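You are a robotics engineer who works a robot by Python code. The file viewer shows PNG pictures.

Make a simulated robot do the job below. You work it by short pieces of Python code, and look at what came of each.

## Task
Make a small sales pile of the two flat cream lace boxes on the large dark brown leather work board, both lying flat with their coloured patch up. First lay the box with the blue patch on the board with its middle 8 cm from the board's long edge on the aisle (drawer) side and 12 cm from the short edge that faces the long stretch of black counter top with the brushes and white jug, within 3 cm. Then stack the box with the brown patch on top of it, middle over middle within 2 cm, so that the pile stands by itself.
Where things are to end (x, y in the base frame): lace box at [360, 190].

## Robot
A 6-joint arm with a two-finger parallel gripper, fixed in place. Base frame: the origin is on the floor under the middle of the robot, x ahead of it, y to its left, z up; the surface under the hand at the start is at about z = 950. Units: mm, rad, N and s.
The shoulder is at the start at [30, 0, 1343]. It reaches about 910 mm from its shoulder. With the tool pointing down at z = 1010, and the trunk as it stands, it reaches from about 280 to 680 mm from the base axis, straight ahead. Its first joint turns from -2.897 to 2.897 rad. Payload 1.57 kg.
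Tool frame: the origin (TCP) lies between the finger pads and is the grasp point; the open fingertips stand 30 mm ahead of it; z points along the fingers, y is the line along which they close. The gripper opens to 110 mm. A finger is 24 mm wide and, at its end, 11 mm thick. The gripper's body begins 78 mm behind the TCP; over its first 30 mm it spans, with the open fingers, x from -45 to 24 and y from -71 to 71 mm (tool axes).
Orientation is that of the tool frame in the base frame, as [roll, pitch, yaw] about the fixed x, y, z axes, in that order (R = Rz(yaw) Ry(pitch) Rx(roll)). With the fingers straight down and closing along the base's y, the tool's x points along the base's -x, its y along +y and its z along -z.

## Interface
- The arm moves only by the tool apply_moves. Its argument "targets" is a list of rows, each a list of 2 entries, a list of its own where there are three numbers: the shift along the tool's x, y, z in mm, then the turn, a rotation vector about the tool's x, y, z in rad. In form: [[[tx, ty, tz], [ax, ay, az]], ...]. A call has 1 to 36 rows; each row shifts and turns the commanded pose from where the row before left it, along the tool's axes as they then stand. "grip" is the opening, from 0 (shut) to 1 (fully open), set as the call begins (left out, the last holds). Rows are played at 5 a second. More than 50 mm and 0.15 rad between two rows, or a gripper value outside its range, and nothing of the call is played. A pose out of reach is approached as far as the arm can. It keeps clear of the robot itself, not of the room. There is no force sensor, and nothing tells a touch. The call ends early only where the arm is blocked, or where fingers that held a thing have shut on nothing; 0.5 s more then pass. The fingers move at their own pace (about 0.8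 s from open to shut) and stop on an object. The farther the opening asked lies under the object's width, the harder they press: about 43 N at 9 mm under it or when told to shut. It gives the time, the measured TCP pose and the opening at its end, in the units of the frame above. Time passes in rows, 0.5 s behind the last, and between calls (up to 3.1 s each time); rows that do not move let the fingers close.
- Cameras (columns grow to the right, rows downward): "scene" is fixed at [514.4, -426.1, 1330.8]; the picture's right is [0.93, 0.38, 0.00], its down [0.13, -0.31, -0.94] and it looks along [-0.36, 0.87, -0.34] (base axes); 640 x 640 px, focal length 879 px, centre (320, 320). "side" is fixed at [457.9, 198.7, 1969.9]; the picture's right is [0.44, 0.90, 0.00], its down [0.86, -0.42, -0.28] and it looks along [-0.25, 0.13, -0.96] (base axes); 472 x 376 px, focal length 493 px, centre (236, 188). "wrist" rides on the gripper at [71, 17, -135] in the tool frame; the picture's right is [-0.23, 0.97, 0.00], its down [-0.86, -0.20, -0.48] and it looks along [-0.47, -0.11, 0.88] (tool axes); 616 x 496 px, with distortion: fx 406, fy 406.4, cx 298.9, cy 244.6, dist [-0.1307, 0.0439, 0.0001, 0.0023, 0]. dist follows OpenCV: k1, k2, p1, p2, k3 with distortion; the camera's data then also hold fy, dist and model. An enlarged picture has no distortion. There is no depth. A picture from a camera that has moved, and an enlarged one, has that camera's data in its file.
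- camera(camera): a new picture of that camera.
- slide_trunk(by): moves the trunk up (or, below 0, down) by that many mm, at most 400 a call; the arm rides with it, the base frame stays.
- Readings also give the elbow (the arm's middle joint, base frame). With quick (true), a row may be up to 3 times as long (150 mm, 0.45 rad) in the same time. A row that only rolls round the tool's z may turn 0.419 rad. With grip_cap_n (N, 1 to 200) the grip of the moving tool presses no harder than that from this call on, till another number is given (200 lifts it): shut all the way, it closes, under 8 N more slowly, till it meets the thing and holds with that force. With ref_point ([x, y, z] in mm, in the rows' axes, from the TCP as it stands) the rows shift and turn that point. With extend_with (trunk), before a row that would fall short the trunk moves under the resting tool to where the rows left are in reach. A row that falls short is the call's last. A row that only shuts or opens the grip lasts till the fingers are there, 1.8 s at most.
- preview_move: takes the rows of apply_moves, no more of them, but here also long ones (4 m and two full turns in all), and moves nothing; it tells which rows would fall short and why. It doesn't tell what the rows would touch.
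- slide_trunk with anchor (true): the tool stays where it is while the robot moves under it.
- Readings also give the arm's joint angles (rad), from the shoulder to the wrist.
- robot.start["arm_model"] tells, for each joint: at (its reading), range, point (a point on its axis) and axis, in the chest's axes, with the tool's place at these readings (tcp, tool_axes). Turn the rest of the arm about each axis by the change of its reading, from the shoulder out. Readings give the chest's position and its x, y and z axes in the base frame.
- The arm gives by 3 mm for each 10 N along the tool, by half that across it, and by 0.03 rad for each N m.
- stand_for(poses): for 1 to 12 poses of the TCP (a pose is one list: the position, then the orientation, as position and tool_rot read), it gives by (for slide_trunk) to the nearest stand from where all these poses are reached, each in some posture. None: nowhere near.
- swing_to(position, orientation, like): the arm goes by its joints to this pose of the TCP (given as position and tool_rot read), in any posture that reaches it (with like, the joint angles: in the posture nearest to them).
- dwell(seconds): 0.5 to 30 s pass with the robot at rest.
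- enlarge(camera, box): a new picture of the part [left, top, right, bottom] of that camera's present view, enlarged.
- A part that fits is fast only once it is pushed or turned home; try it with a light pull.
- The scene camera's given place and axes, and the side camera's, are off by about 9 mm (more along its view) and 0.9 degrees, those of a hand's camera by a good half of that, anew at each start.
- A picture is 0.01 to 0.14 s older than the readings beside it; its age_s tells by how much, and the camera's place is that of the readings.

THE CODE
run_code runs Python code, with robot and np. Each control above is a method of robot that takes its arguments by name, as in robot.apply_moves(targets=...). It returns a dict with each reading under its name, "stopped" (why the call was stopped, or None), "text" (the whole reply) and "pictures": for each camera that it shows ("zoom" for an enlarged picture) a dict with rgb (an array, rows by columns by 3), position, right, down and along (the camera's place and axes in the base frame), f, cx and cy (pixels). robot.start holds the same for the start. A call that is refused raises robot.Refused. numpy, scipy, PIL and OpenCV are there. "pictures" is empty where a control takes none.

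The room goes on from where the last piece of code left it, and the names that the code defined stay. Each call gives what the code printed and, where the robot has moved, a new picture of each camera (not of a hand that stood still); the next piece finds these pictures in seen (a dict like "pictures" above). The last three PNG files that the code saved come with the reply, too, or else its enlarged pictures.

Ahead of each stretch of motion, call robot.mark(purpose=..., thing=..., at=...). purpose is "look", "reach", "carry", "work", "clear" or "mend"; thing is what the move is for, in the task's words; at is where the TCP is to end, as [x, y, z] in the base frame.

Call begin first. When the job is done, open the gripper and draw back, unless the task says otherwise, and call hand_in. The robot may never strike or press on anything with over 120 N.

Request:
begin()

```text
The code runs in /workdir/runs/start0.
time: 0.0
position: [244.5, 411.0, 1225.3]
tool_rot: [-3.141, 0.001, 3.141]
width: 110.0
joint angles: [-1.091, 0.475, 0.0, 1.745, -0.291, 1.079, 0.799]
elbow: [117.2, 168.7, 1631.2]
trunk travel left (down, up): [-336.0, 254.0]
chest position: [-1.3, 0.4, 1342.1]
chest axes: [[1.0, 0.0, 0.0], [0.0, 1.0, 0.0], [0.0, 0.0, 1.0]]
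at 0 s; pictures: scene, wrist, side
```

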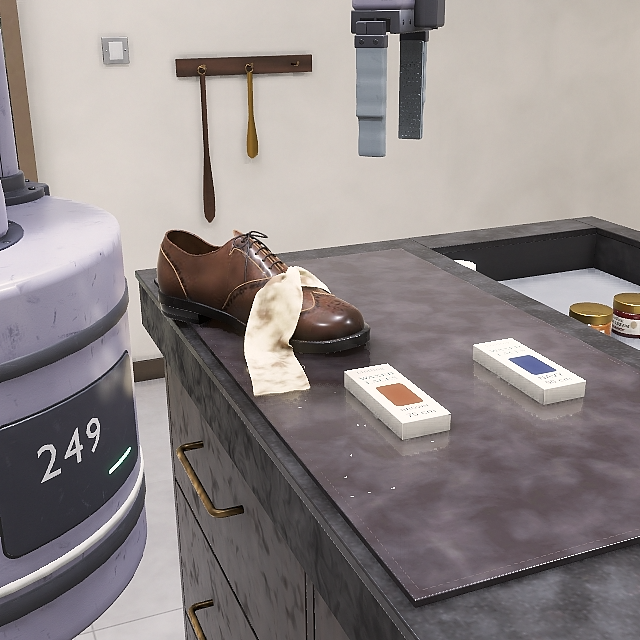

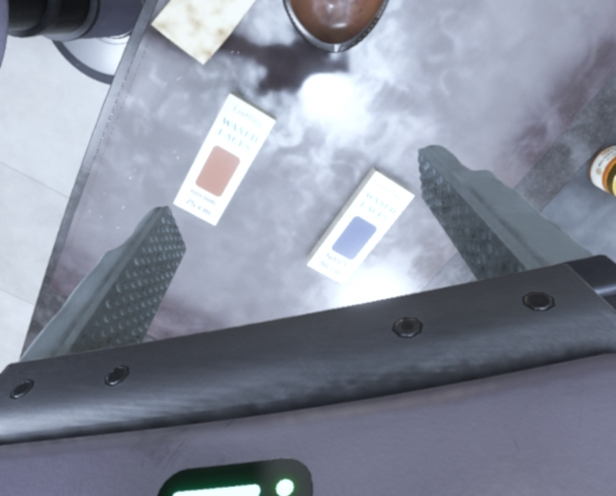

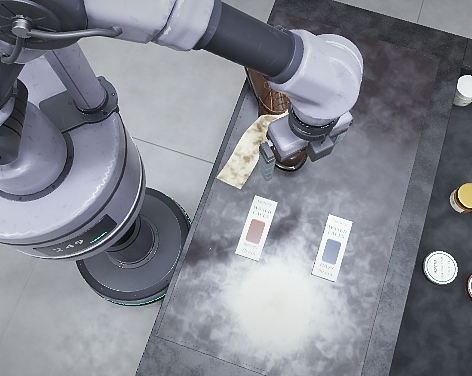

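```python
print(robot.start.keys())
print(robot.start['text'])
print(robot.start['arm_model'])
for k,v in robot.start['pictures'].items():
    print(k,{a:(b if a!='rgb' else b.shape) for a,b in v.items()})
z1=robot.enlarge(camera='scene',box=[320,320,480,480])
z2=robot.enlarge(camera='scene',box=[450,290,610,450])
z3=robot.enlarge(camera='side',box=[220,180,370,300])
for z in (z1,z2,z3):
    print({a:(b if a!='rgb' else b.shape) for a,b in z['pictures']['zoom'].items()})
```

```text
dict_keys(['stopped', 'text', 'time', 'position', 'tool_rot', 'width', 'joint angles', 'elbow', 'trunk travel left (down, up)', 'chest position', 'chest axes', 'pictures', 'arm_model'])
time: 0.0
position: [244.5, 411.0, 1225.3]
tool_rot: [-3.141, 0.001, 3.141]
width: 110.0
joint angles: [-1.091, 0.475, 0.0, 1.745, -0.291, 1.079, 0.799]
elbow: [117.2, 168.7, 1631.2]
trunk travel left (down, up): [-336.0, 254.0]
chest position: [-1.3, 0.4, 1342.1]
chest axes: [[1.0, 0.0, 0.0], [0.0, 1.0, 0.0], [0.0, 0.0, 1.0]]
{'at': [-1.09083, 0.47421, 0.0, 1.74533, -0.29112, 1.07931, 0.79971], 'range': [[-2.86234, 2.86234], [-1.46608, 2.05949], [0.0, 0.0], [0.03491, 2.56563], [-2.86234, 2.86234], [-2.86234, 2.86234], [-3.00197, 3.00197]], 'point': [[30.0, 0.0, -161.9], [30.0, 0.0, 0.0], [51.7, 41.7, 91.6], [117.4, 167.8, 288.7], [164.9, 259.0, 256.5], [244.1, 411.3, 126.4], [244.1, 411.3, 56.4]], 'axis': [[0.0, 0.0, -1.0], [-0.887, 0.4618, 0.0], [0.0, 0.0, 0.0], [-0.887, 0.4618, 0.0], [0.368, 0.7068, -0.6041], [-0.621, 0.6035, -0.5002], [-0.0001, -0.0001, -1.0]], 'slides': [False, False, False, False, False, False, False], 'tcp': [244.1, 411.3, -116.6], 'tool_axes': [[-1.0, 0.0, 0.0001], [0.0, 1.0, -0.0001], [-0.0001, -0.0001, -1.0]]}
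scene {'position': array([ 514.4, -426.1, 1330.8]), 'right': array([0.9251, 0.3796, 0.    ]), 'down': array([ 0.1282, -0.3123, -0.9413]), 'along': array([-0.3573,  0.8708, -0.3376]), 'f': 879.2, 'cx': 320.0, 'cy': 320.0, 'age_s': 0.077, 'rgb': (640, 640, 3)}
wrist {'position': array([ 173.4,  427.4, 1362.4]), 'right': array([ 2.265e-01,  9.740e-01, -9.000e-04]), 'down': array([ 0.8554, -0.1985,  0.4786]), 'along': array([ 0.4659, -0.1092, -0.8781]), 'f': 406.0, 'cx': 298.9, 'cy': 244.6, 'fy': 406.4, 'dist': array([-1.307e-01,  4.390e-02,  1.000e-04,  2.300e-03,  0.000e+00]), 'model': 'radial', 'age_s': 0.024, 'rgb': (496, 616, 3)}
side {'position': array([ 457.9,  198.7, 1969.9]), 'right': array([0.4421, 0.897 , 0.    ]), 'down': array([ 0.8603, -0.424 , -0.2831]), 'along': array([-0.2539,  0.1251, -0.9591]), 'f': 492.6, 'cx': 236.0, 'cy': 188.0, 'age_s': 0.064, 'rgb': (376, 472, 3)}
{'position': array([ 514.4, -426.1, 1330.8]), 'right': array([0.9251, 0.3796, 0.    ]), 'down': array([ 0.1282, -0.3123, -0.9413]), 'along': array([-0.3573,  0.8708, -0.3376]), 'f': 3516.8, 'cx': 0.0, 'cy': 0.0, 'age_s': 0.077, 'rgb': (640, 640, 3)}
{'position': array([ 514.4, -426.1, 1330.8]), 'right': array([0.9251, 0.3796, 0.    ]), 'down': array([ 0.1282, -0.3123, -0.9413]), 'along': array([-0.3573,  0.8708, -0.3376]), 'f': 3516.8, 'cx': -520.0, 'cy': 120.0, 'age_s': 0.077, 'rgb': (640, 640, 3)}
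{'position': array([ 457.9,  198.7, 1969.9]), 'right': array([0.4421, 0.897 , 0.    ]), 'down': array([ 0.8603, -0.424 , -0.2831]), 'along': array([-0.2539,  0.1251, -0.9591]), 'f': 1543.6, 'cx': 51.1, 'cy': 25.1, 'age_s': 0.064, 'rgb': (376, 472, 3)}
at 0 s; pictures: 002_zoom.png, 003_zoom.png, 004_zoom.png
```

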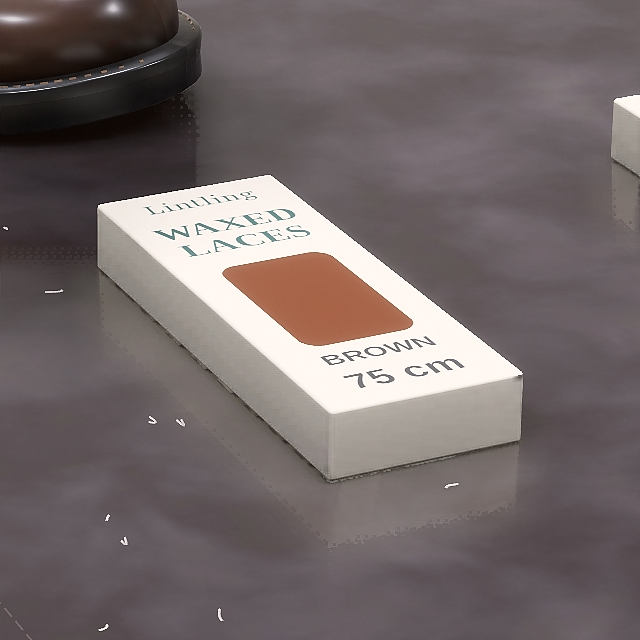

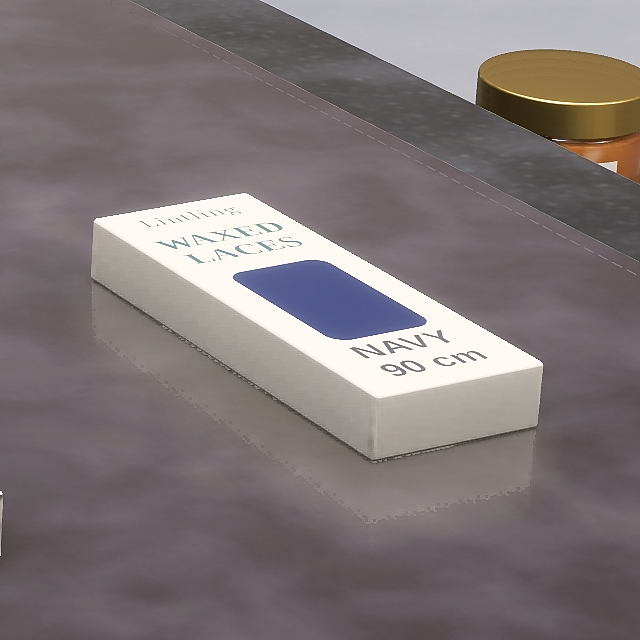

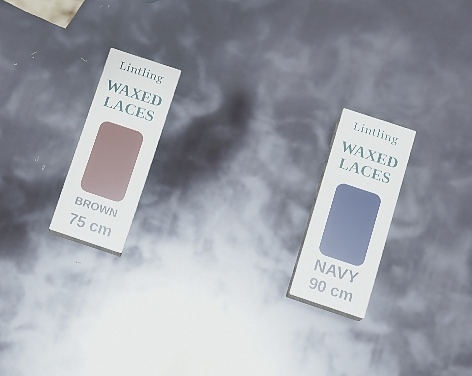

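```python
Z1,Z2,Z3=[z['pictures']['zoom'] for z in (z1,z2,z3)]
z4=robot.enlarge(camera='wrist',box=[150,70,450,310]);Z4=z4['pictures']['zoom']
z5=robot.enlarge(camera='scene',box=[360,420,640,640]);Z5=z5['pictures']['zoom']
z6=robot.enlarge(camera='side',box=[120,240,290,376]);Z6=z6['pictures']['zoom']
for z in (Z4,Z5,Z6):
    print({a:(b if a!='rgb' else b.shape) for a,b in z.items()})
```

```text
{'position': array([ 173.4,  427.4, 1362.4]), 'right': array([ 2.265e-01,  9.740e-01, -9.000e-04]), 'down': array([ 0.8554, -0.1985,  0.4786]), 'along': array([ 0.4659, -0.1092, -0.8781]), 'f': 800.2, 'cx': 306.9, 'cy': 363.7, 'age_s': 0.024, 'rgb': (500, 616, 3)}
{'position': array([ 514.4, -426.1, 1330.8]), 'right': array([0.9251, 0.3796, 0.    ]), 'down': array([ 0.1282, -0.3123, -0.9413]), 'along': array([-0.3573,  0.8708, -0.3376]), 'f': 2009.6, 'cx': -91.4, 'cy': -91.4, 'age_s': 0.077, 'rgb': (640, 640, 3)}
{'position': array([ 457.9,  198.7, 1969.9]), 'right': array([0.4421, 0.897 , 0.    ]), 'down': array([ 0.8603, -0.424 , -0.2831]), 'along': array([-0.2539,  0.1251, -0.9591]), 'f': 1362.0, 'cx': 321.7, 'cy': -143.8, 'age_s': 0.064, 'rgb': (376, 472, 3)}
at 0 s; pictures: 005_zoom.png, 006_zoom.png, 007_zoom.png
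```

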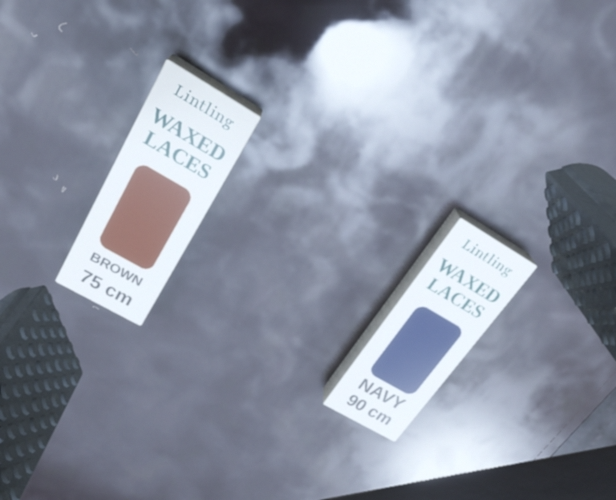

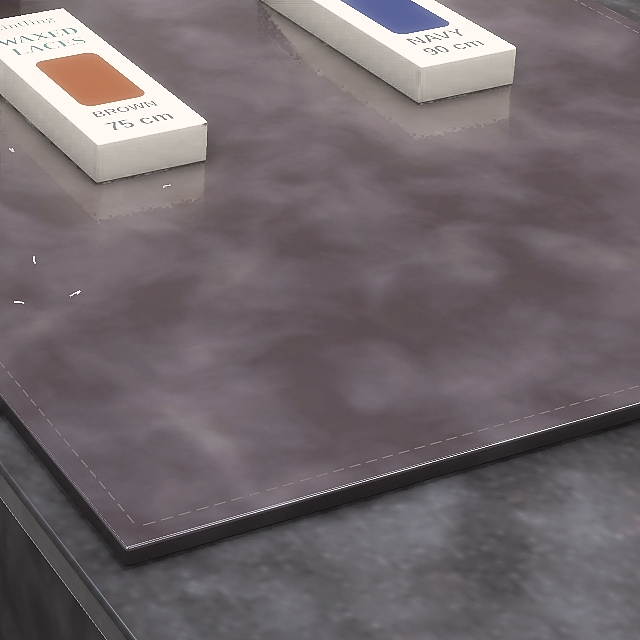

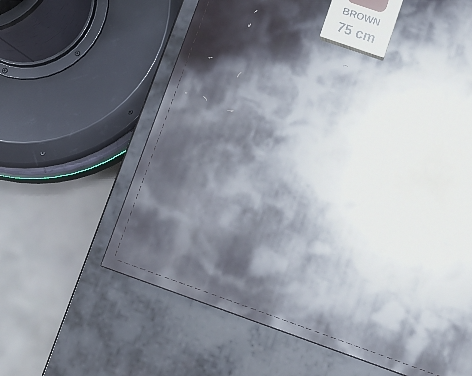

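```python
def ray(c,uv):
    d=np.array(c['along'])+np.array(c['right'])*(uv[0]-c['cx'])/c['f']+np.array(c['down'])*(uv[1]-c['cy'])/c.get('fy',c['f'])
    return np.array(c['position']),d/np.linalg.norm(d)
def onz(c,uv,z):
    p,d=ray(c,uv);return p+d*(z-p[2])/d[2]
def tri(rs):
    A=np.zeros((3,3));b=np.zeros(3)
    for p,d in rs:
        M=np.eye(3)-np.outer(d,d);A+=M;b+=M@p
    x=np.linalg.solve(A,b)
    return x,[np.linalg.norm((np.eye(3)-np.outer(d,d))@(x-p)) for p,d in rs]
np.set_printoptions(precision=1,suppress=True)
obs={'brown':[(Z1,[(97,205),(269,174),(523,373),(329,413)]),(Z3,[(111,48),(181,70),(121,253),(49,229)]),(Z4,[(167,59),(260,117),(141,325),(55,281)])],
'navy':[(Z2,[(93,219),(247,193),(543,363),(376,398)]),(Z3,[(344,108),(416,131),(363,318),(289,294)]),(Z4,[(460,217),(537,265),(394,441),(323,404)])]}
for n,o in obs.items():
    print(n)
    P=[]
    for i in range(4):
        x,e=tri([ray(c,u[i]) for c,u in o]);P.append(x);print(x,np.array(e))
    P=np.array(P);print('c',P.mean(0),[np.linalg.norm(P[i]-P[(i+1)%4]).round(1) for i in range(4)])
    for c,u in o:
        Q=np.array([onz(c,x,975) for x in u]);print(Q.mean(0),[np.linalg.norm(Q[i]-Q[(i+1)%4]).round(1) for i in range(4)], np.degrees(np.arctan2(*((Q[0]+Q[1]-Q[2]-Q[3])[1::-1]))))
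print(tri([ray(Z5,(128,549)),ray(Z6,(102,265))]))
```

```text
brown
[218.8 355.8 973.2] [2.3 7.5 9.1]
[253.6 390.8 973.2] [3. 7. 9.]
[345.2 299.7 972.5] [3.3 6.4 8.6]
[310.1 264.3 972.6] [2.4 7.2 8.5]
c [281.9 327.6 972.9] [np.float64(49.4), np.float64(129.3), np.float64(49.8), np.float64(129.2)]
[283.4 328.7 975. ] [np.float64(50.3), np.float64(129.9), np.float64(51.0), np.float64(129.4)] 134.851696972726
[289.1 329.3 975. ] [np.float64(48.9), np.float64(128.7), np.float64(48.9), np.float64(128.4)] 134.9358249004135
[273.  325.2 975. ] [np.float64(49.1), np.float64(127.9), np.float64(49.4), np.float64(128.6)] 135.24637704801088
navy
[324.9 476.7 972.2] [4.6 6.2 9.2]
[360.3 512.3 971.8] [5.3 5.5 9.1]
[451.9 419.9 972.4] [5.1 4.9 8.6]
[417.  384.7 972.2] [4.2 5.6 8.3]
c [388.5 448.4 972.1] [np.float64(50.2), np.float64(130.1), np.float64(49.6), np.float64(130.2)]
[390. 453. 975.] [np.float64(51.1), np.float64(129.6), np.float64(51.7), np.float64(130.5)] 134.8014552411377
[394.1 448.8 975. ] [np.float64(49.1), np.float64(128.6), np.float64(48.8), np.float64(129.0)] 134.82976648284748
[377.7 445.1 975. ] [np.float64(49.3), np.float64(128.8), np.float64(48.6), np.float64(128.9)] 135.12622419437687
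(array([389.8,  55.1, 953.4]), [np.float64(2.9078241224226744), np.float64(2.907824122422663)])
at 0 s; pictures: none, as the robot has not moved
```

```python
z7=robot.enlarge(camera='scene',box=[320,20,470,170]);Z7=z7['pictures']['zoom']
z8=robot.enlarge(camera='side',box=[245,105,345,185]);Z8=z8['pictures']['zoom']
from scipy.spatial.transform import Rotation as Rot
def proj(c,X):
    d=np.array(X)-np.array(c['position'])
    z=d@c['along'];return np.array([c['cx']+c['f']*(d@c['right'])/z,c['cy']+c.get('fy',c['f'])*(d@c['down'])/z])
p0=np.array(robot.start['position']);R0=Rot.from_euler('xyz',robot.start['tool_rot']).as_matrix()
for y in (-66,-55,55,66):
  for x in (-12,12):
    X=p0+R0@np.array([x,y,30]);print(x,y,X,proj(Z7,X),proj(Z8,X))
# height
for c,t,b in [(Z1,(329,413),(329,479)),(Z1,(523,373),(520,439)),(Z2,(376,398),(374,460)),(Z2,(543,363),(538,427))]:
    T=onz(c,t,973);p,d=ray(c,b);s=np.linalg.norm((T-p)[:2])/np.linalg.norm(d[:2]);print(T-(p+s*d))
```

```text
-12 -66 [ 256.5  345.  1195.4] [250.8 601.6] [ 78.9 344.4]
12 -66 [ 232.5  345.  1195.3] [146.4 594.7] [ 48.  286.4]
-12 -55 [ 256.5  356.  1195.3] [267.  593.8] [106.8 331.3]
12 -55 [ 232.5  356.  1195.3] [163.6 587.1] [ 75.7 273.4]
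-12 55 [ 256.6  466.  1195.3] [410.5 525.1] [380.5 202. ]
12 55 [ 232.6  466.  1195.3] [316.5 519.7] [347.9 146. ]
-12 66 [ 256.6  477.  1195.3] [423.3 519. ] [407.3 189.3]
12 66 [ 232.6  477.  1195.2] [330.1 513.7] [374.7 133.5]
[-0.5 -0.1 16.7]
[-0.1 -0.  17.1]
[-0.9 -0.1 16.7]
[-0.5 -0.  17.7]
at 0 s; pictures: 008_zoom.png, 009_zoom.png
```

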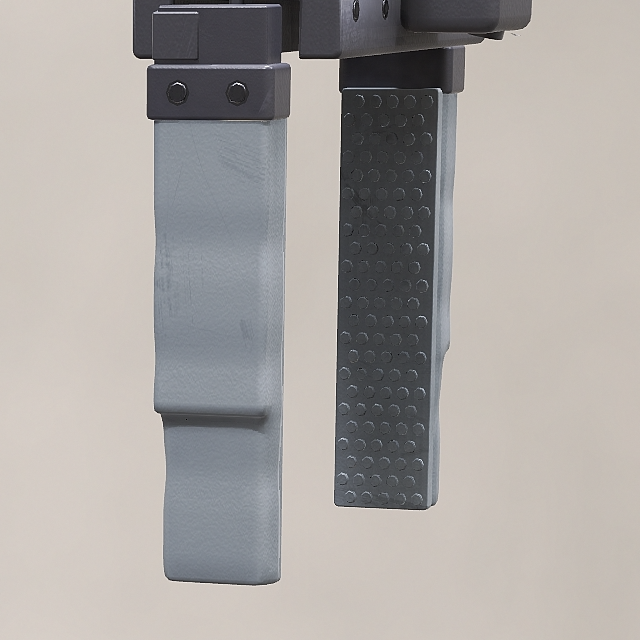

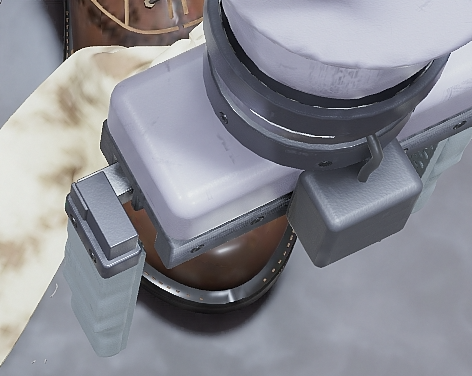

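```python
z9=robot.enlarge(camera='wrist',box=[90,180,250,310]);Z9=z9['pictures']['zoom']
z10=robot.enlarge(camera='wrist',box=[380,120,540,250]);Z10=z10['pictures']['zoom']
for y in (-66,-55,55,66):
  for x in (-12,12):
    X=p0+R0@np.array([x,y,30]);print(x,y,X,proj(Z9,X),proj(Z10,X))
W=robot.start['pictures']['wrist'];print(R0.T@(W['position']-p0))
```

```text
-12 -66 [ 256.5  345.  1195.4] [327.4 305.7] [-749.8  530.9]
12 -66 [ 232.5  345.  1195.3] [255.1 143. ] [-820.7  371.4]
-12 -55 [ 256.5  356.  1195.3] [406.7 289.3] [-672.1  514.8]
12 -55 [ 232.5  356.  1195.3] [338.8 124.6] [-738.7  353.3]
-12 55 [ 256.6  466.  1195.3] [1257.1  113.7] [161.7 342.6]
12 55 [ 232.6  466.  1195.3] [1240.2  -74.1] [145.1 158.5]
-12 66 [ 256.6  477.  1195.3] [1348.4   94.8] [251.1 324.2]
12 66 [ 232.6  477.  1195.2] [1337.4  -95.5] [240.3 137.5]
[  71.    16.3 -137.2]
at 0 s; pictures: 010_zoom.png, 011_zoom.png
```

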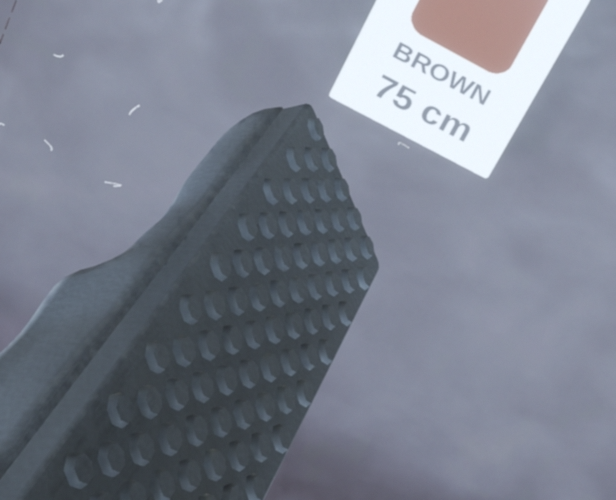

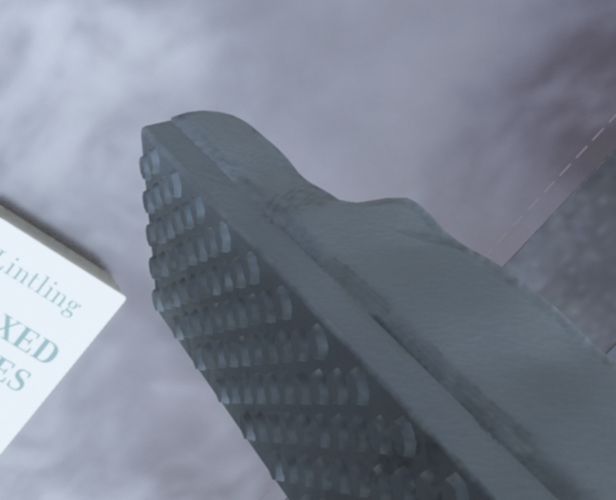

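```python
from scipy.optimize import least_squares
def adj(c,p):
    # p: shift and rotation in the camera's own axes
    M=np.array([c['right'],c['down'],c['along']]).T
    M2=M@Rot.from_rotvec(p[3:]).as_matrix()
    d=dict(c);d['position']=np.array(c['position'])+M@p[:3];d['right'],d['down'],d['along']=M2.T;return d
def corners(b,L,Wd,z):
    u=np.array([np.cos(b[2]),np.sin(b[2]),0]);v=np.array([u[1],-u[0],0]);c=np.array([b[0],b[1],z])
    return [c+u*L/2-v*Wd/2,c+u*L/2+v*Wd/2,c-u*L/2+v*Wd/2,c-u*L/2-v*Wd/2]
fing=[(0,Z7,(12,56),(335,506)),(0,Z7,(-12,56),(428,510)),(0,Z7,(12,-66),(164,581)),(0,Z7,(-12,-66),(266,585)),
(1,Z8,(-12,-56),(125,346)),(1,Z8,(-12,-66),(100,357)),
(2,Z9,(12,-56),(308,103)),(2,Z9,(-12,-56),(379,268)),(2,Z10,(12,56),(142,127)),(2,Z10,(-12,56),(156,311))]
def res(x):
    cp=x[:18].reshape(3,6);B={'brown':x[18:21],'navy':x[21:24]};L,Wd,zt,h=x[24:28];r=[]
    for i,(sp,sr) in enumerate([(6,.009),(6,.009),(3.5,.005)]):
        r+=list(cp[i,:3]/sp)+list(cp[i,3:]/sr)
    for n,o in obs.items():
        C=corners(B[n],L,Wd,zt)
        for k,(c,u) in enumerate(o):
            for i in range(4): r+=list((proj(adj(c,cp[k]),C[i])-u[i])/1.5)
    for n,c,us in [('brown',Z1,{3:(329,479),2:(520,439),0:(98,268)}),('navy',Z2,{3:(374,460),2:(538,427),0:(91,279)})]:
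        C=corners(B[n],L,Wd,zt-h)
        for i,u in us.items(): r+=list((proj(adj(c,cp[0]),C[i])-u)/1.5)
    for k,c,t,u in fing:
        r+=list((proj(adj(c,cp[k]),p0+R0@np.array([*t,30]))-u)/(6 if k==2 else 4))
    K=np.array([x[28],x[29],zt-h])
    r+=list((proj(adj(Z5,cp[0]),K)-(128,549))/1.5)+list((proj(adj(Z6,cp[1]),K)-(102,265))/1.5)
    return np.array(r)
x0=np.r_[np.zeros(18),280,326,2.356,386,448,2.356,130,50,972,18,390,55]
s=least_squares(res,x0,x_scale='jac');X=s.x
np.set_printoptions(precision=3,suppress=True)
print(X[:18].reshape(3,6));print(X[18:],np.degrees(X[[20,23]]),s.cost,len(s.fun))
print(np.sqrt(np.diag(np.linalg.inv(s.jac.T@s.jac)))[18:])
CP=X[:18].reshape(3,6)
zb=X[26]-X[27]
for c,k,us in [(Z5,0,[(128,549),(640,404),(0,398)]),(Z6,1,[(102,265),(408,376),(198,0)])]:
    Q=[onz(adj(c,CP[k]),u,zb) for u in us];print(Q,[np.degrees(np.arctan2(*(q-Q[0])[1::-1])) for q in Q[1:]])
S=robot.start['pictures']['scene']
print('shoe toe',onz(adj(S,CP[0]),(345,352),zb),onz(adj(S,CP[0]),(370,340),zb),'cloth',onz(adj(S,CP[0]),(310,389),zb),onz(adj(S,CP[0]),(255,395),zb))
```

```text
[[ 3.175  1.573  2.565 -0.001 -0.01   0.009]
 [-2.337  1.065 -5.89   0.008 -0.006 -0.   ]
 [ 2.389  2.173  1.785 -0.005 -0.002  0.003]]
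[278.422 325.296   2.358 384.57  445.529   2.357 129.494  49.616 972.728
  17.196 384.11   48.677] [135.087 135.063] 13.175954654962881 102
[0.651 0.932 0.004 0.884 1.097 0.004 0.627 0.314 1.242 0.236 1.436 1.833]
[array([384.252,  48.156, 955.532]), array([516.276, 179.913, 955.532]), array([323.081, 106.954, 955.532])] [np.float64(44.942144228986834), np.float64(136.13375599205582)]
[array([383.962,  49.731, 955.532]), array([546.957, 212.815, 955.532]), array([239.21 , 191.851, 955.532])] [np.float64(45.015470347136315), np.float64(135.52551349559195)]
shoe toe [181.177 443.333 955.532] [194.988 489.217 955.532] cloth [184.367 335.099 955.532] [138.087 301.335 955.532]
at 0 s; pictures: none, as the robot has not moved
```

```python
from scipy.spatial.transform import Slerp
def Rdown(yaw_y_deg):
    a=np.radians(yaw_y_deg);y=np.array([np.cos(a),np.sin(a),0]);z=np.array([0,0,-1.]);return np.array([np.cross(y,z),y,z]).T
cmd={'p':p0.copy(),'R':Rdown(90)}
def bez(P,n=400):
    from math import comb
    P=np.array(P,float);t=np.linspace(0,1,n)[:,None];m=len(P)-1
    return sum(comb(m,i)*t**i*(1-t)**(m-i)*P[i] for i in range(m+1))
def plan(curve,R1,n,rot_end=1.0):
    s=np.r_[0,np.cumsum(np.linalg.norm(np.diff(curve,axis=0),axis=1))]
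    t=np.arange(1,n+1)/n;e=0.5-0.5*np.cos(np.pi*t);e=0.85*e+0.15*t
    sl=Slerp([0,1],Rot.from_matrix([cmd['R'],R1]))
    p,R=cmd['p'].copy(),cmd['R'].copy();rows=[]
    for f in e:
        q=np.array([np.interp(f*s[-1],s,curve[:,k]) for k in range(3)]);Rn=sl(min(1,f/rot_end)).as_matrix()
        rows.append([(R.T@(q-p)).tolist(),Rot.from_matrix(R.T@Rn).as_rotvec().tolist()]);p,R=q,Rn
    return rows,p,R
def play(pl,**kw):
    rows,p,R=pl;r=robot.apply_moves(targets=rows,**kw);cmd['p'],cmd['R']=p,R
    print(r['text'],'\nstopped',r['stopped'],'cmd',p);return r
Rg=Rdown(45)
navy=np.array([384.6,445.5]);brown=np.array([278.4,325.3]);goal=np.array([357,190.])
pl=plan(bez([cmd['p'],[*navy,1150],[*navy,1040]]),Rg,10,0.95)
print([(round(np.linalg.norm(r[0]),1),round(np.linalg.norm(r[1]),3)) for r in pl[0]])
print(robot.preview_move(targets=pl[0])['text'])
e=Rot.from_matrix(Rg).as_euler('xyz').tolist()
print(robot.stand_for(poses=[[*map(float,q),z,*e] for q in (navy,brown,goal) for z in (989,1080)])['text'])
# whole job, coarse
p,R=cmd['p'],cmd['R'];rows=[]
for q in ([*navy,1040],[*navy,989],[*navy,1050],[*goal,1050],[*goal,989],[*goal,1050],[*brown,1050],[*brown,989],[*brown,1050],[*goal,1050],[*goal,1006],[*goal,1150]):
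    q=np.array(q);rows.append([(R.T@(q-p)).tolist(),Rot.from_matrix(R.T@Rg).as_rotvec().tolist()]);p,R=q,Rg
print(robot.preview_move(targets=rows)['text'])
```

```text
[(np.float64(8.9), np.float64(0.03)), (np.float64(18.7), np.float64(0.062)), (np.float64(27.0), np.float64(0.09)), (np.float64(33.0), np.float64(0.11)), (np.float64(36.2), np.float64(0.121)), (np.float64(36.2), np.float64(0.121)), (np.float64(33.0), np.float64(0.11)), (np.float64(27.0), np.float64(0.09)), (np.float64(18.7), np.float64(0.051)), (np.float64(8.9), np.float64(0.0))]
every row is in reach
by: 0.0
every row is in reach
at 0 s; pictures: scene, wrist, side
```

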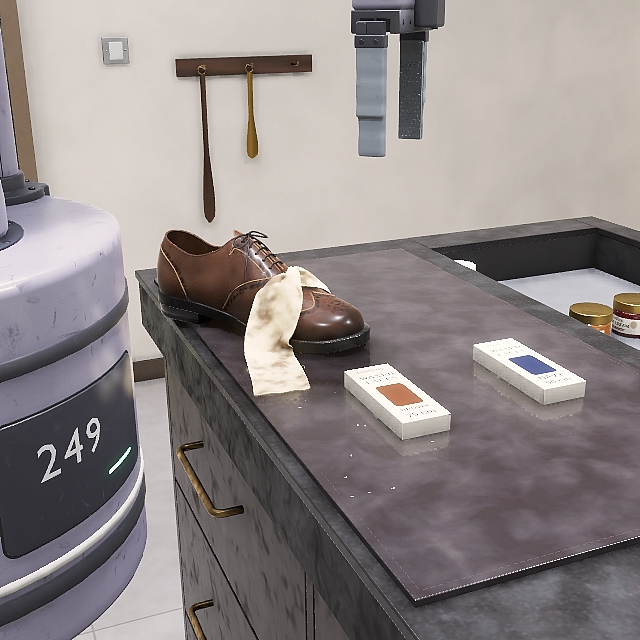

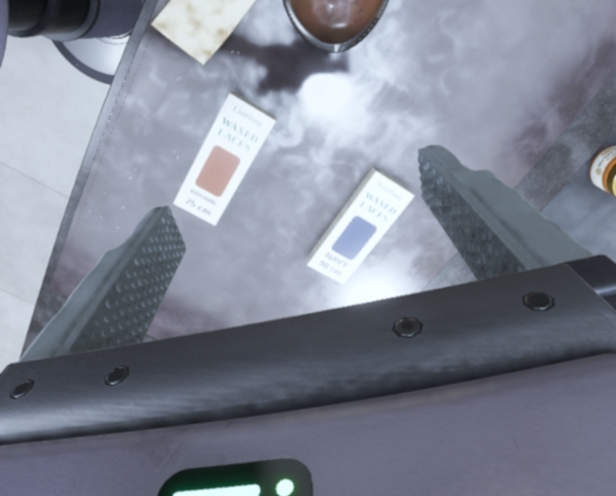

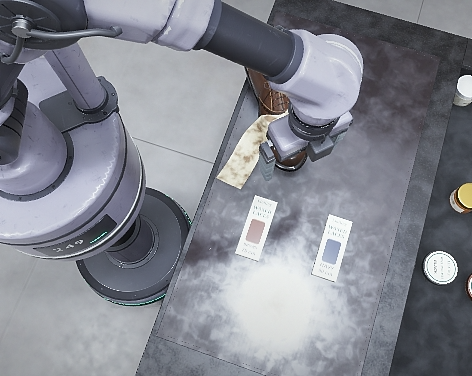

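```python
robot.mark(purpose='reach',thing='lace box with the blue patch',at=[384.6,445.5,989.5])
r=play(pl,grip=0.73)
import cv2
from PIL import Image
def overlay(c,k,polys,name):
    im=np.ascontiguousarray(c['rgb']).copy();a=adj(c,CP[k])
    for P in polys:
        for q in P:
            u=proj(a,q);cv2.circle(im,(int(round(u[0])),int(round(u[1]))),3,(255,0,0),1)
    Image.fromarray(im).save(name)
def tips(r):
    p=np.array(r['position']);R=Rot.from_euler('xyz',r['tool_rot']).as_matrix();w=r['width']/2+1
    return [p+R@np.array([x,y,30]) for x in (-12,12) for y in (-w,w)]
A1=robot.enlarge(camera='wrist',box=[100,0,500,400])['pictures']['zoom']
A2=robot.enlarge(camera='scene',box=[420,230,630,440])['pictures']['zoom']
overlay(A1,2,[corners(X[21:24],*X[24:27]),tips(r)],'a1.png');overlay(A2,0,[corners(X[21:24],*X[24:27]),tips(r)],'a2.png')
```

```text
time: 2.5
position: [384.5, 445.9, 1041.6]
tool_rot: [-3.137, 0.001, 2.36]
width: 80.0
joint angles: [-0.899, 1.063, 0.0, 1.274, -0.25, 0.946, 1.433]
elbow: [227.3, 249.1, 1479.3]
joints allow a turn about the tool's z of: [1.571, -4.363]
trunk travel left (down, up): [-336.0, 254.0]
chest position: [-1.4, 0.5, 1342.1]
chest axes: [[1.0, 0.0, 0.0], [0.0, 1.0, -0.0001], [0.0, 0.0001, 1.0]] 
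stopped None cmd [ 384.6  445.5 1040. ]
at 2 s; pictures: scene, wrist, side, a1.png, a2.png
```

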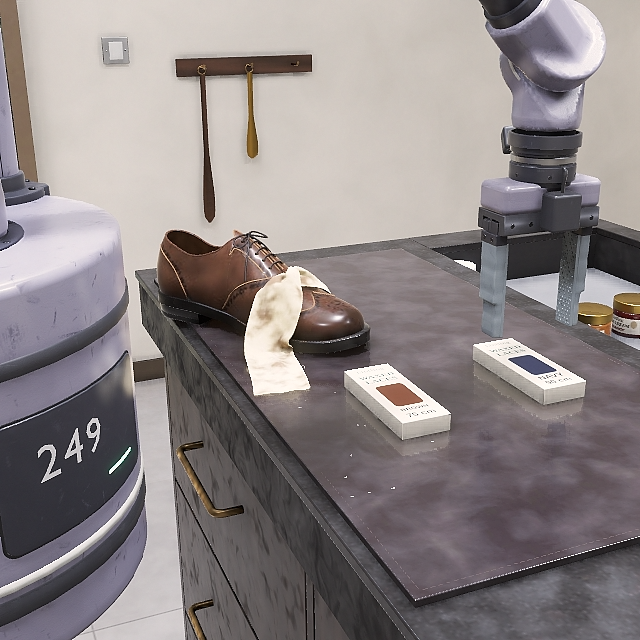

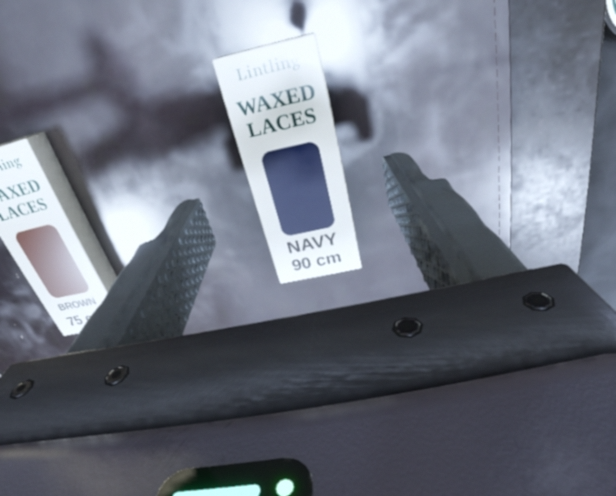

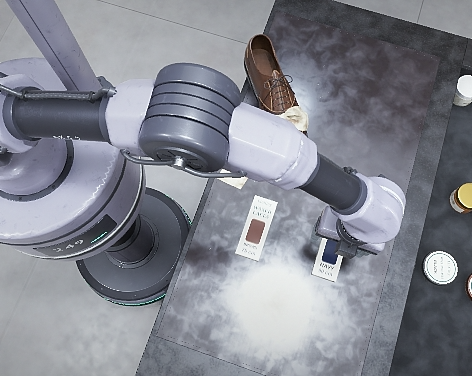

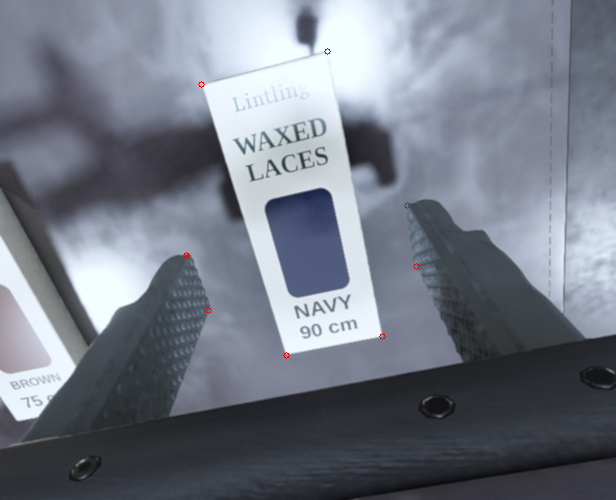

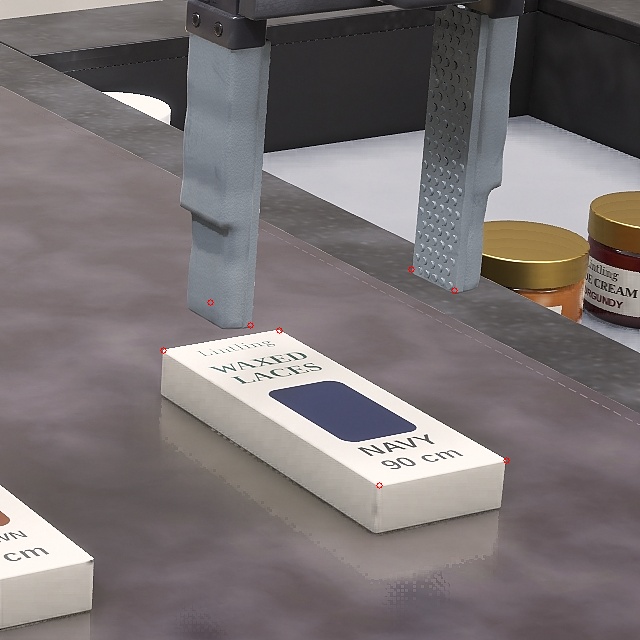

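```python
r=play(plan(bez([cmd['p'],[*navy,988.5]]),Rg,4))
r=robot.apply_moves(targets=[[[0,0,0],[0,0,0]]],grip=0,grip_cap_n=15);print(r['text'])
A2=robot.enlarge(camera='scene',box=[450,290,610,450])['pictures']['zoom']
```

```text
time: 3.8
position: [384.5, 446.1, 989.5]
tool_rot: [-3.137, 0.001, 2.36]
width: 80.0
joint angles: [-0.897, 1.171, 0.0, 1.232, -0.227, 0.866, 1.454]
elbow: [234.3, 257.9, 1441.1]
joints allow a turn about the tool's z of: [1.571, -4.363]
trunk travel left (down, up): [-336.0, 254.0]
chest position: [-1.5, 0.4, 1342.1]
chest axes: [[1.0, 0.0, 0.0001], [0.0, 1.0, 0.0], [-0.0001, 0.0, 1.0]] 
stopped None cmd [384.6 445.5 988.5]
time: 6.7
position: [384.5, 446.2, 989.5]
tool_rot: [-3.136, 0.001, 2.356]
width: 48.6
joint angles: [-0.897, 1.171, 0.0, 1.232, -0.227, 0.864, 1.456]
elbow: [234.3, 257.9, 1441.1]
joints allow a turn about the tool's z of: [1.571, -4.363]
trunk travel left (down, up): [-336.0, 254.0]
chest position: [-1.3, 0.4, 1342.1]
chest axes: [[1.0, 0.0, 0.0], [0.0, 1.0, 0.0], [0.0, 0.0, 1.0]]
at 7 s; pictures: scene, wrist, side, 022_zoom.png
```

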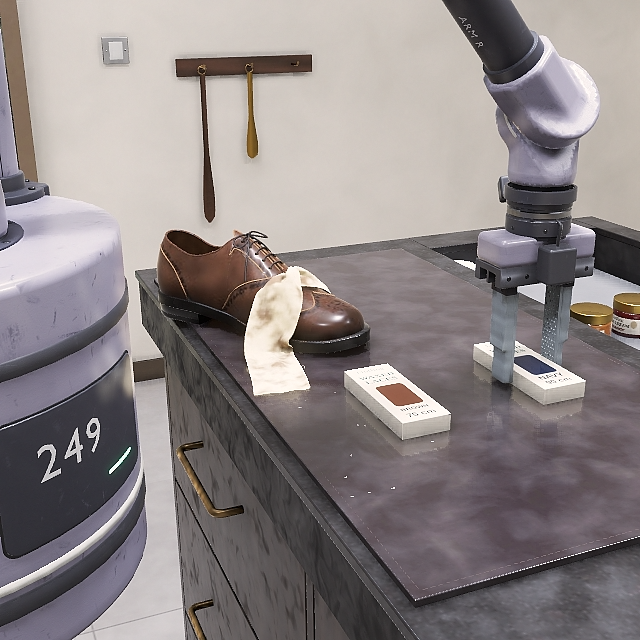

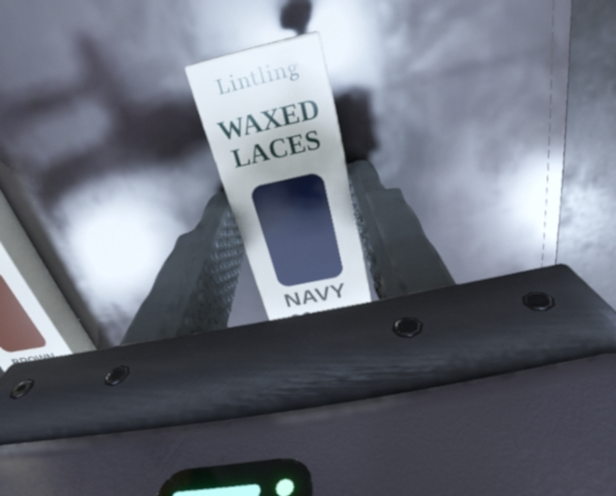

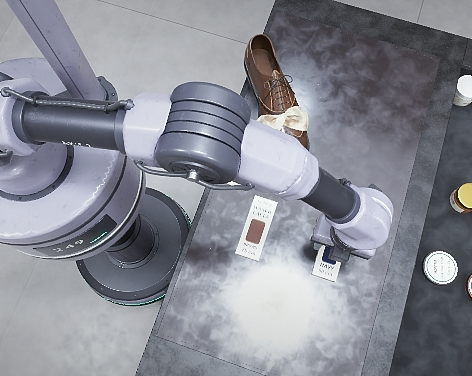

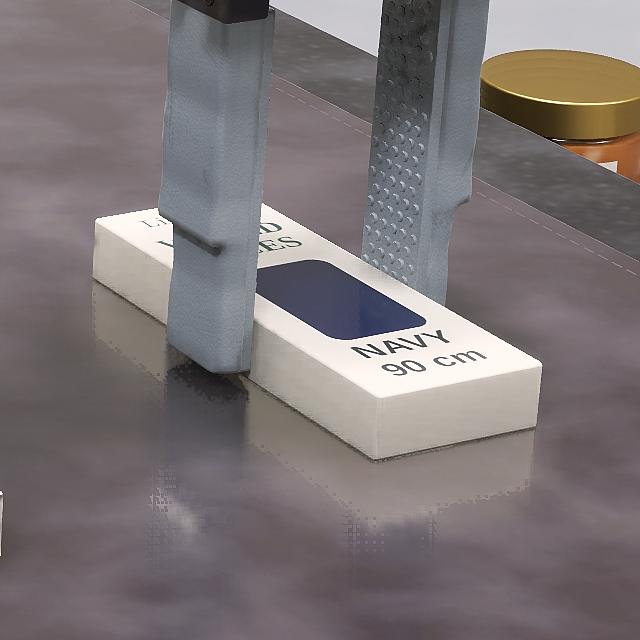

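```python
robot.mark(purpose='carry',thing='lace box with the blue patch',at=[357,190,989])
pl=plan(bez([cmd['p'],[*navy,1072],[*goal,1072],[*goal,988.5]]),Rg,14)
print([round(float(np.linalg.norm(r[0])),1) for r in pl[0]])
r=play(pl)
A2=robot.enlarge(camera='scene',box=[350,380,550,580])['pictures']['zoom']
overlay(A2,0,[corners([*goal,2.356],*X[24:27]),corners([*goal,2.356],X[24],X[25],zb)],'a2.png')
```

```text
[6.7, 13.1, 19.0, 24.2, 28.4, 31.3, 32.8, 32.8, 31.3, 28.4, 24.2, 19.0, 13.1, 6.7]
time: 9.9
position: [356.6, 189.1, 988.3]
tool_rot: [3.142, -0.001, 2.358]
width: 48.2
joint angles: [-0.525, 0.871, 0.0, 2.089, -0.054, 0.213, 1.258]
elbow: [278.5, 142.7, 1535.5]
joints allow a turn about the tool's z of: [1.745, -4.189]
trunk travel left (down, up): [-336.0, 254.0]
chest position: [-1.3, 0.4, 1342.1]
chest axes: [[1.0, 0.0, 0.0], [0.0, 1.0, 0.0], [0.0, 0.0, 1.0]] 
stopped None cmd [357.  190.  988.5]
at 10 s; pictures: scene, wrist, side, a2.png
```

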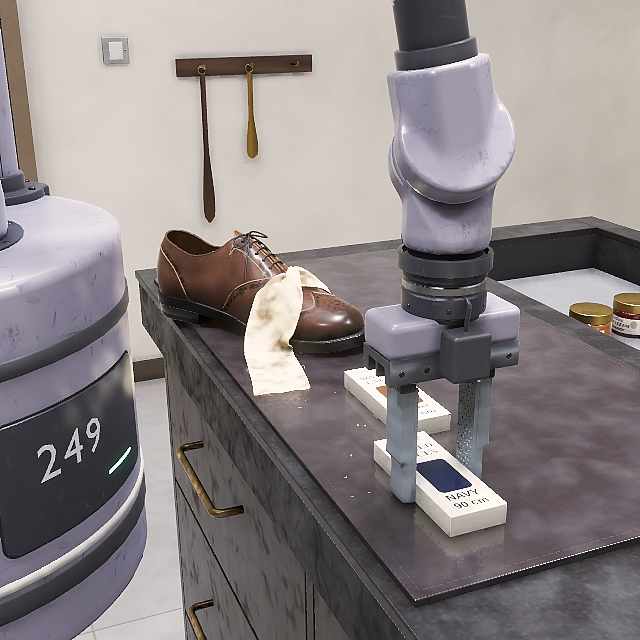

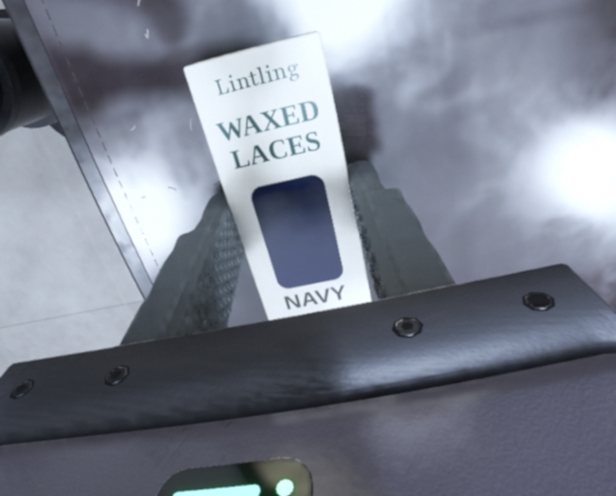

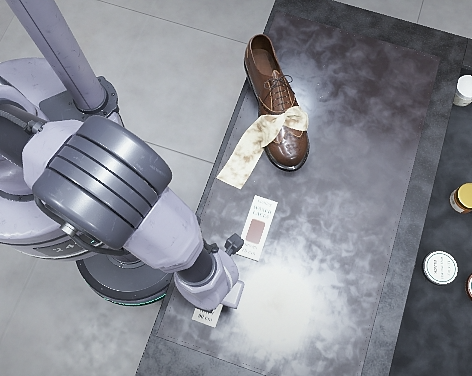

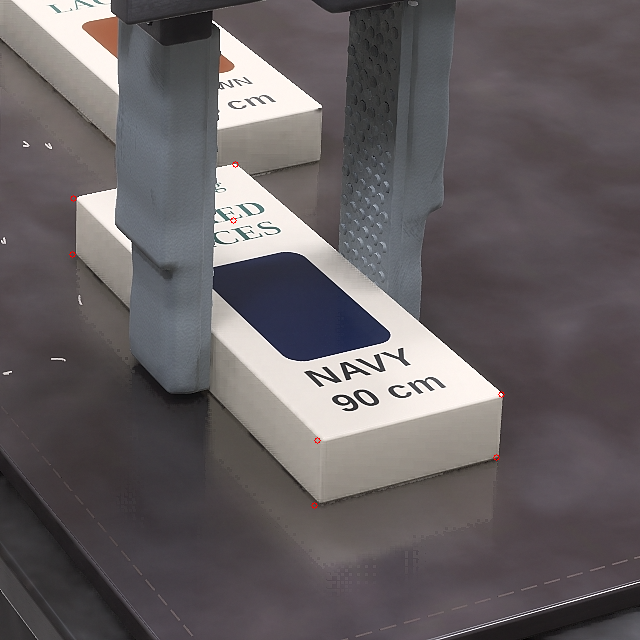

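```python
robot.mark(purpose='clear',thing='lace box with the blue patch',at=[357,190,989])
r=robot.apply_moves(targets=[[[0,0,0],[0,0,0]]],grip=0.73);print(r['width'],r['stopped'])
assert r['width']>70
robot.mark(purpose='reach',thing='lace box with the brown patch',at=[278.4,325.3,989])
pl=plan(bez([cmd['p'],[*goal,1045],[*goal,1060],[*brown,1060],[*brown,1045],[*brown,989]]),Rg,11)
print([round(float(np.linalg.norm(r[0])),1) for r in pl[0]])
r=play(pl)
A2=robot.enlarge(camera='scene',box=[310,330,530,550])['pictures']['zoom']
```

```text
80.4 None
[7.3, 15.0, 21.6, 26.8, 30.5, 31.7, 30.5, 26.8, 21.5, 15.0, 7.3]
time: 13.3
position: [276.5, 328.3, 991.7]
tool_rot: [-3.141, -0.001, 2.356]
width: 80.4
joint angles: [-0.923, 0.894, 0.0, 1.976, -0.079, 0.318, 1.628]
elbow: [205.5, 231.2, 1528.9]
joints allow a turn about the tool's z of: [1.396, -4.538]
trunk travel left (down, up): [-336.0, 254.0]
chest position: [-1.4, 0.3, 1342.1]
chest axes: [[1.0, 0.0, 0.0001], [0.0, 1.0, 0.0001], [-0.0001, -0.0001, 1.0]] 
stopped None cmd [278.4 325.3 989. ]
at 13 s; pictures: scene, wrist, side, 029_zoom.png
```

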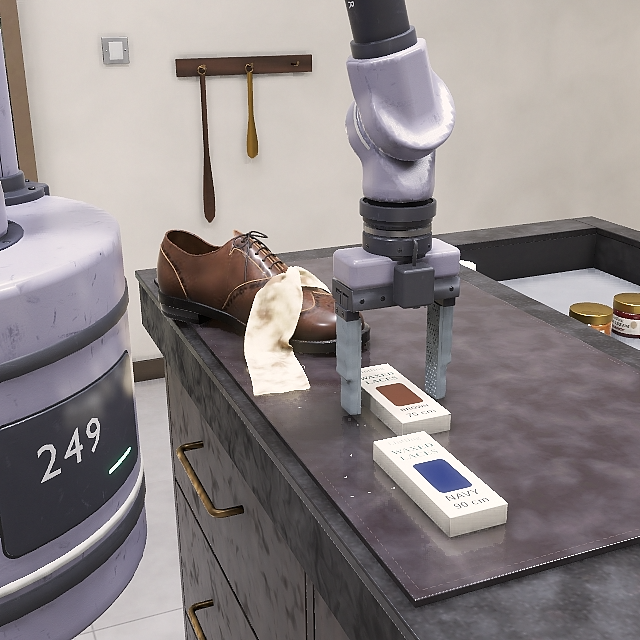

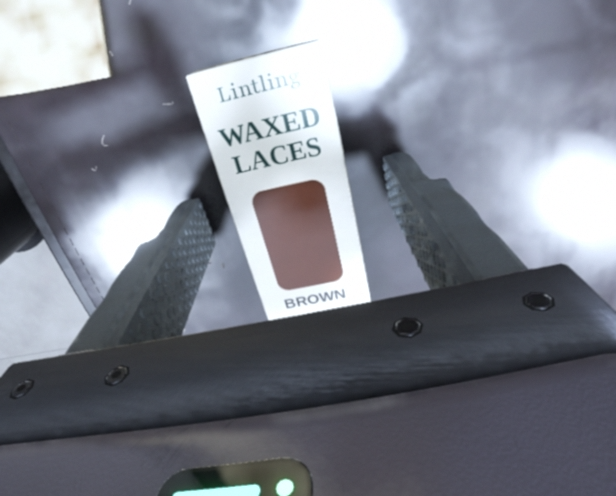

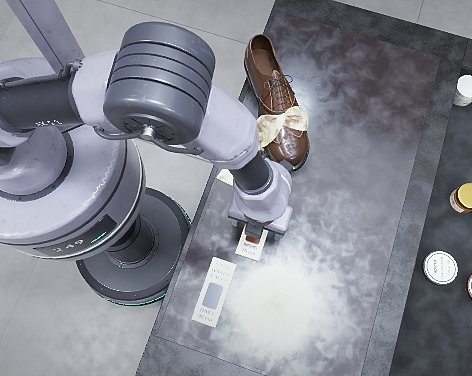

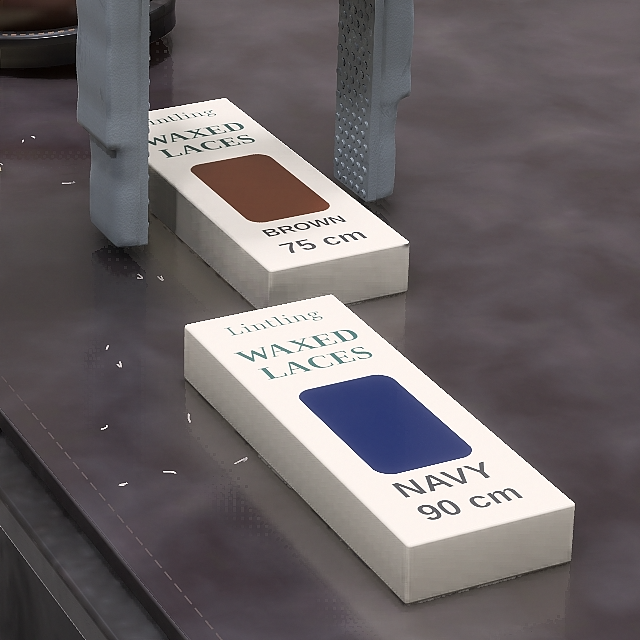

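```python
Q=np.array([onz(adj(A2,CP[0]),u,X[26]) for u in [(185,325),(332,294),(575,502),(408,546)]]);print('navy',Q.mean(0),np.degrees(np.arctan2(*((Q[0]+Q[1]-Q[2]-Q[3])[1::-1]))))
navy2=Q.mean(0)[:2]
r=robot.apply_moves(targets=[[[0,0,0],[0,0,0]]],grip=0,grip_cap_n=15);print(r['text'])
A3=robot.enlarge(camera='scene',box=[310,330,530,550])['pictures']['zoom']
A4=robot.enlarge(camera='side',box=[140,230,290,350])['pictures']['zoom']
```

```text
navy [357.712 190.529 972.728] 135.14878166833944
time: 16.2
position: [276.5, 328.4, 991.7]
tool_rot: [-3.141, -0.001, 2.356]
width: 48.4
joint angles: [-0.923, 0.894, 0.0, 1.976, -0.079, 0.318, 1.627]
elbow: [205.5, 231.2, 1528.9]
joints allow a turn about the tool's z of: [1.396, -4.538]
trunk travel left (down, up): [-336.0, 254.0]
chest position: [-1.3, 0.4, 1342.1]
chest axes: [[1.0, 0.0, 0.0], [0.0, 1.0, 0.0], [0.0, 0.0, 1.0]]
at 16 s; pictures: scene, wrist, side, 032_zoom.png, 033_zoom.png
```

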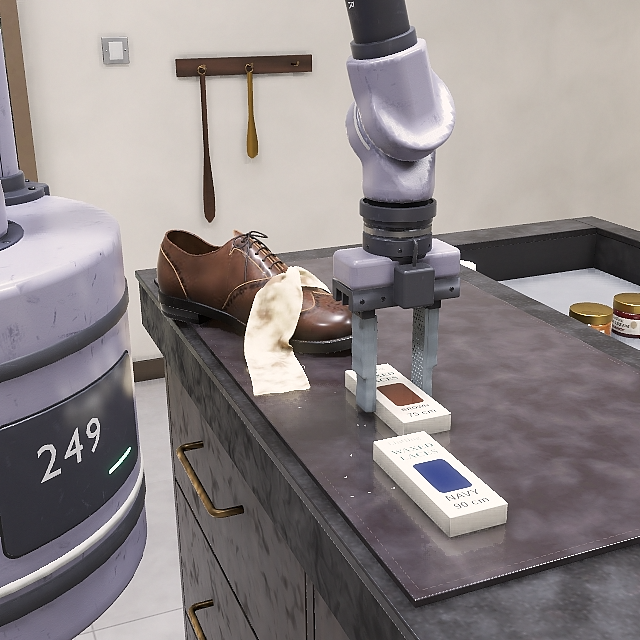

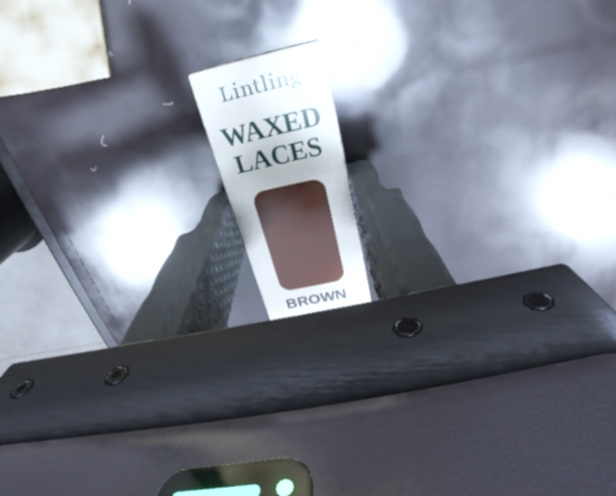

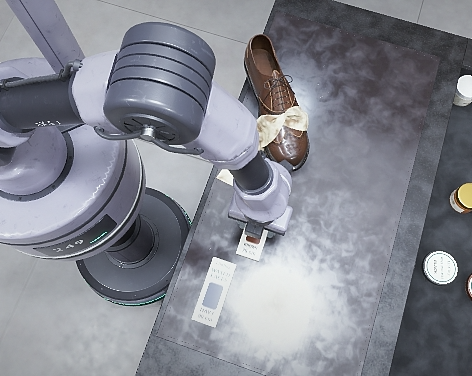

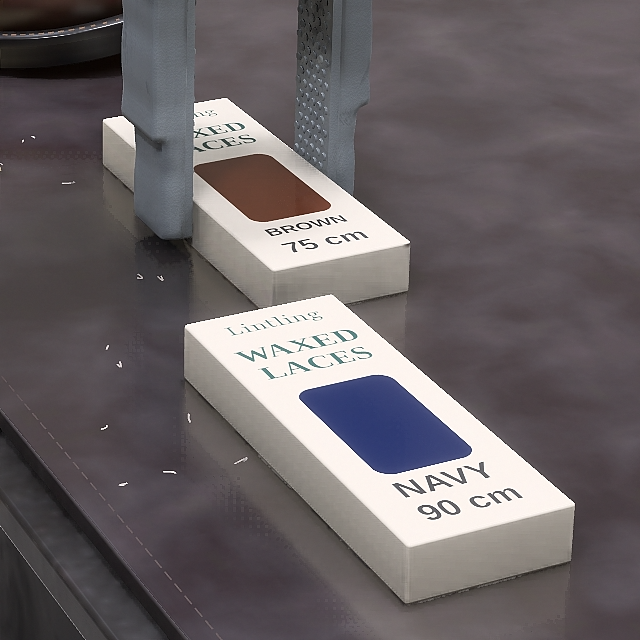

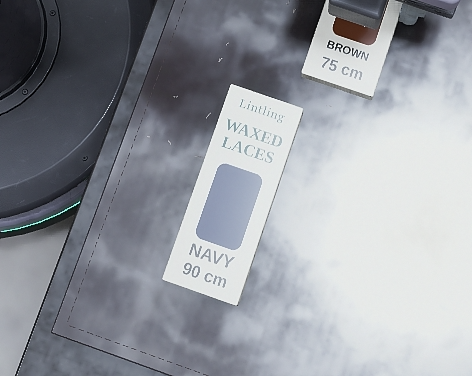

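```python
Q=np.array([onz(adj(A3,CP[0]),u,X[26]) for u in [(103,118),(228,98),(410,244),(274,271)]]);b2=Q.mean(0)[:2];print('brown',b2)
Q=np.array([onz(adj(A4,CP[1]),u,X[26]) for u in [(231,84),(303,108),(237,304),(162,278)]]);print('navy side',Q.mean(0))
d=navy2-b2;print(d)
a=cmd['p'][:2].copy();g=a+d+np.array([-0.5,1.0])
robot.mark(purpose='carry',thing='lace box with the brown patch',at=[356,193,1009])
pl=plan(bez([cmd['p'],[*a,1040],[*a,1055],[*g,1055],[*g,1045],[*g,989+18.5]]),Rg,12)
r=play(pl)
A2=robot.enlarge(camera='scene',box=[350,370,530,550])['pictures']['zoom']
```

```text
brown [279.258 325.706]
navy side [357.541 190.081 972.728]
[  78.453 -135.177]
time: 19.1
position: [358.2, 190.8, 1009.3]
tool_rot: [-3.14, 0.0, 2.359]
width: 48.4
joint angles: [-0.529, 0.812, 0.0, 2.107, -0.066, 0.262, 1.248]
elbow: [266.7, 137.7, 1553.9]
joints allow a turn about the tool's z of: [1.745, -4.189]
trunk travel left (down, up): [-336.0, 254.0]
chest position: [-1.5, 0.4, 1342.1]
chest axes: [[1.0, 0.0, 0.0002], [0.0, 1.0, 0.0], [-0.0002, 0.0, 1.0]] 
stopped None cmd [ 356.353  191.123 1007.5  ]
at 19 s; pictures: scene, wrist, side, 036_zoom.png
```

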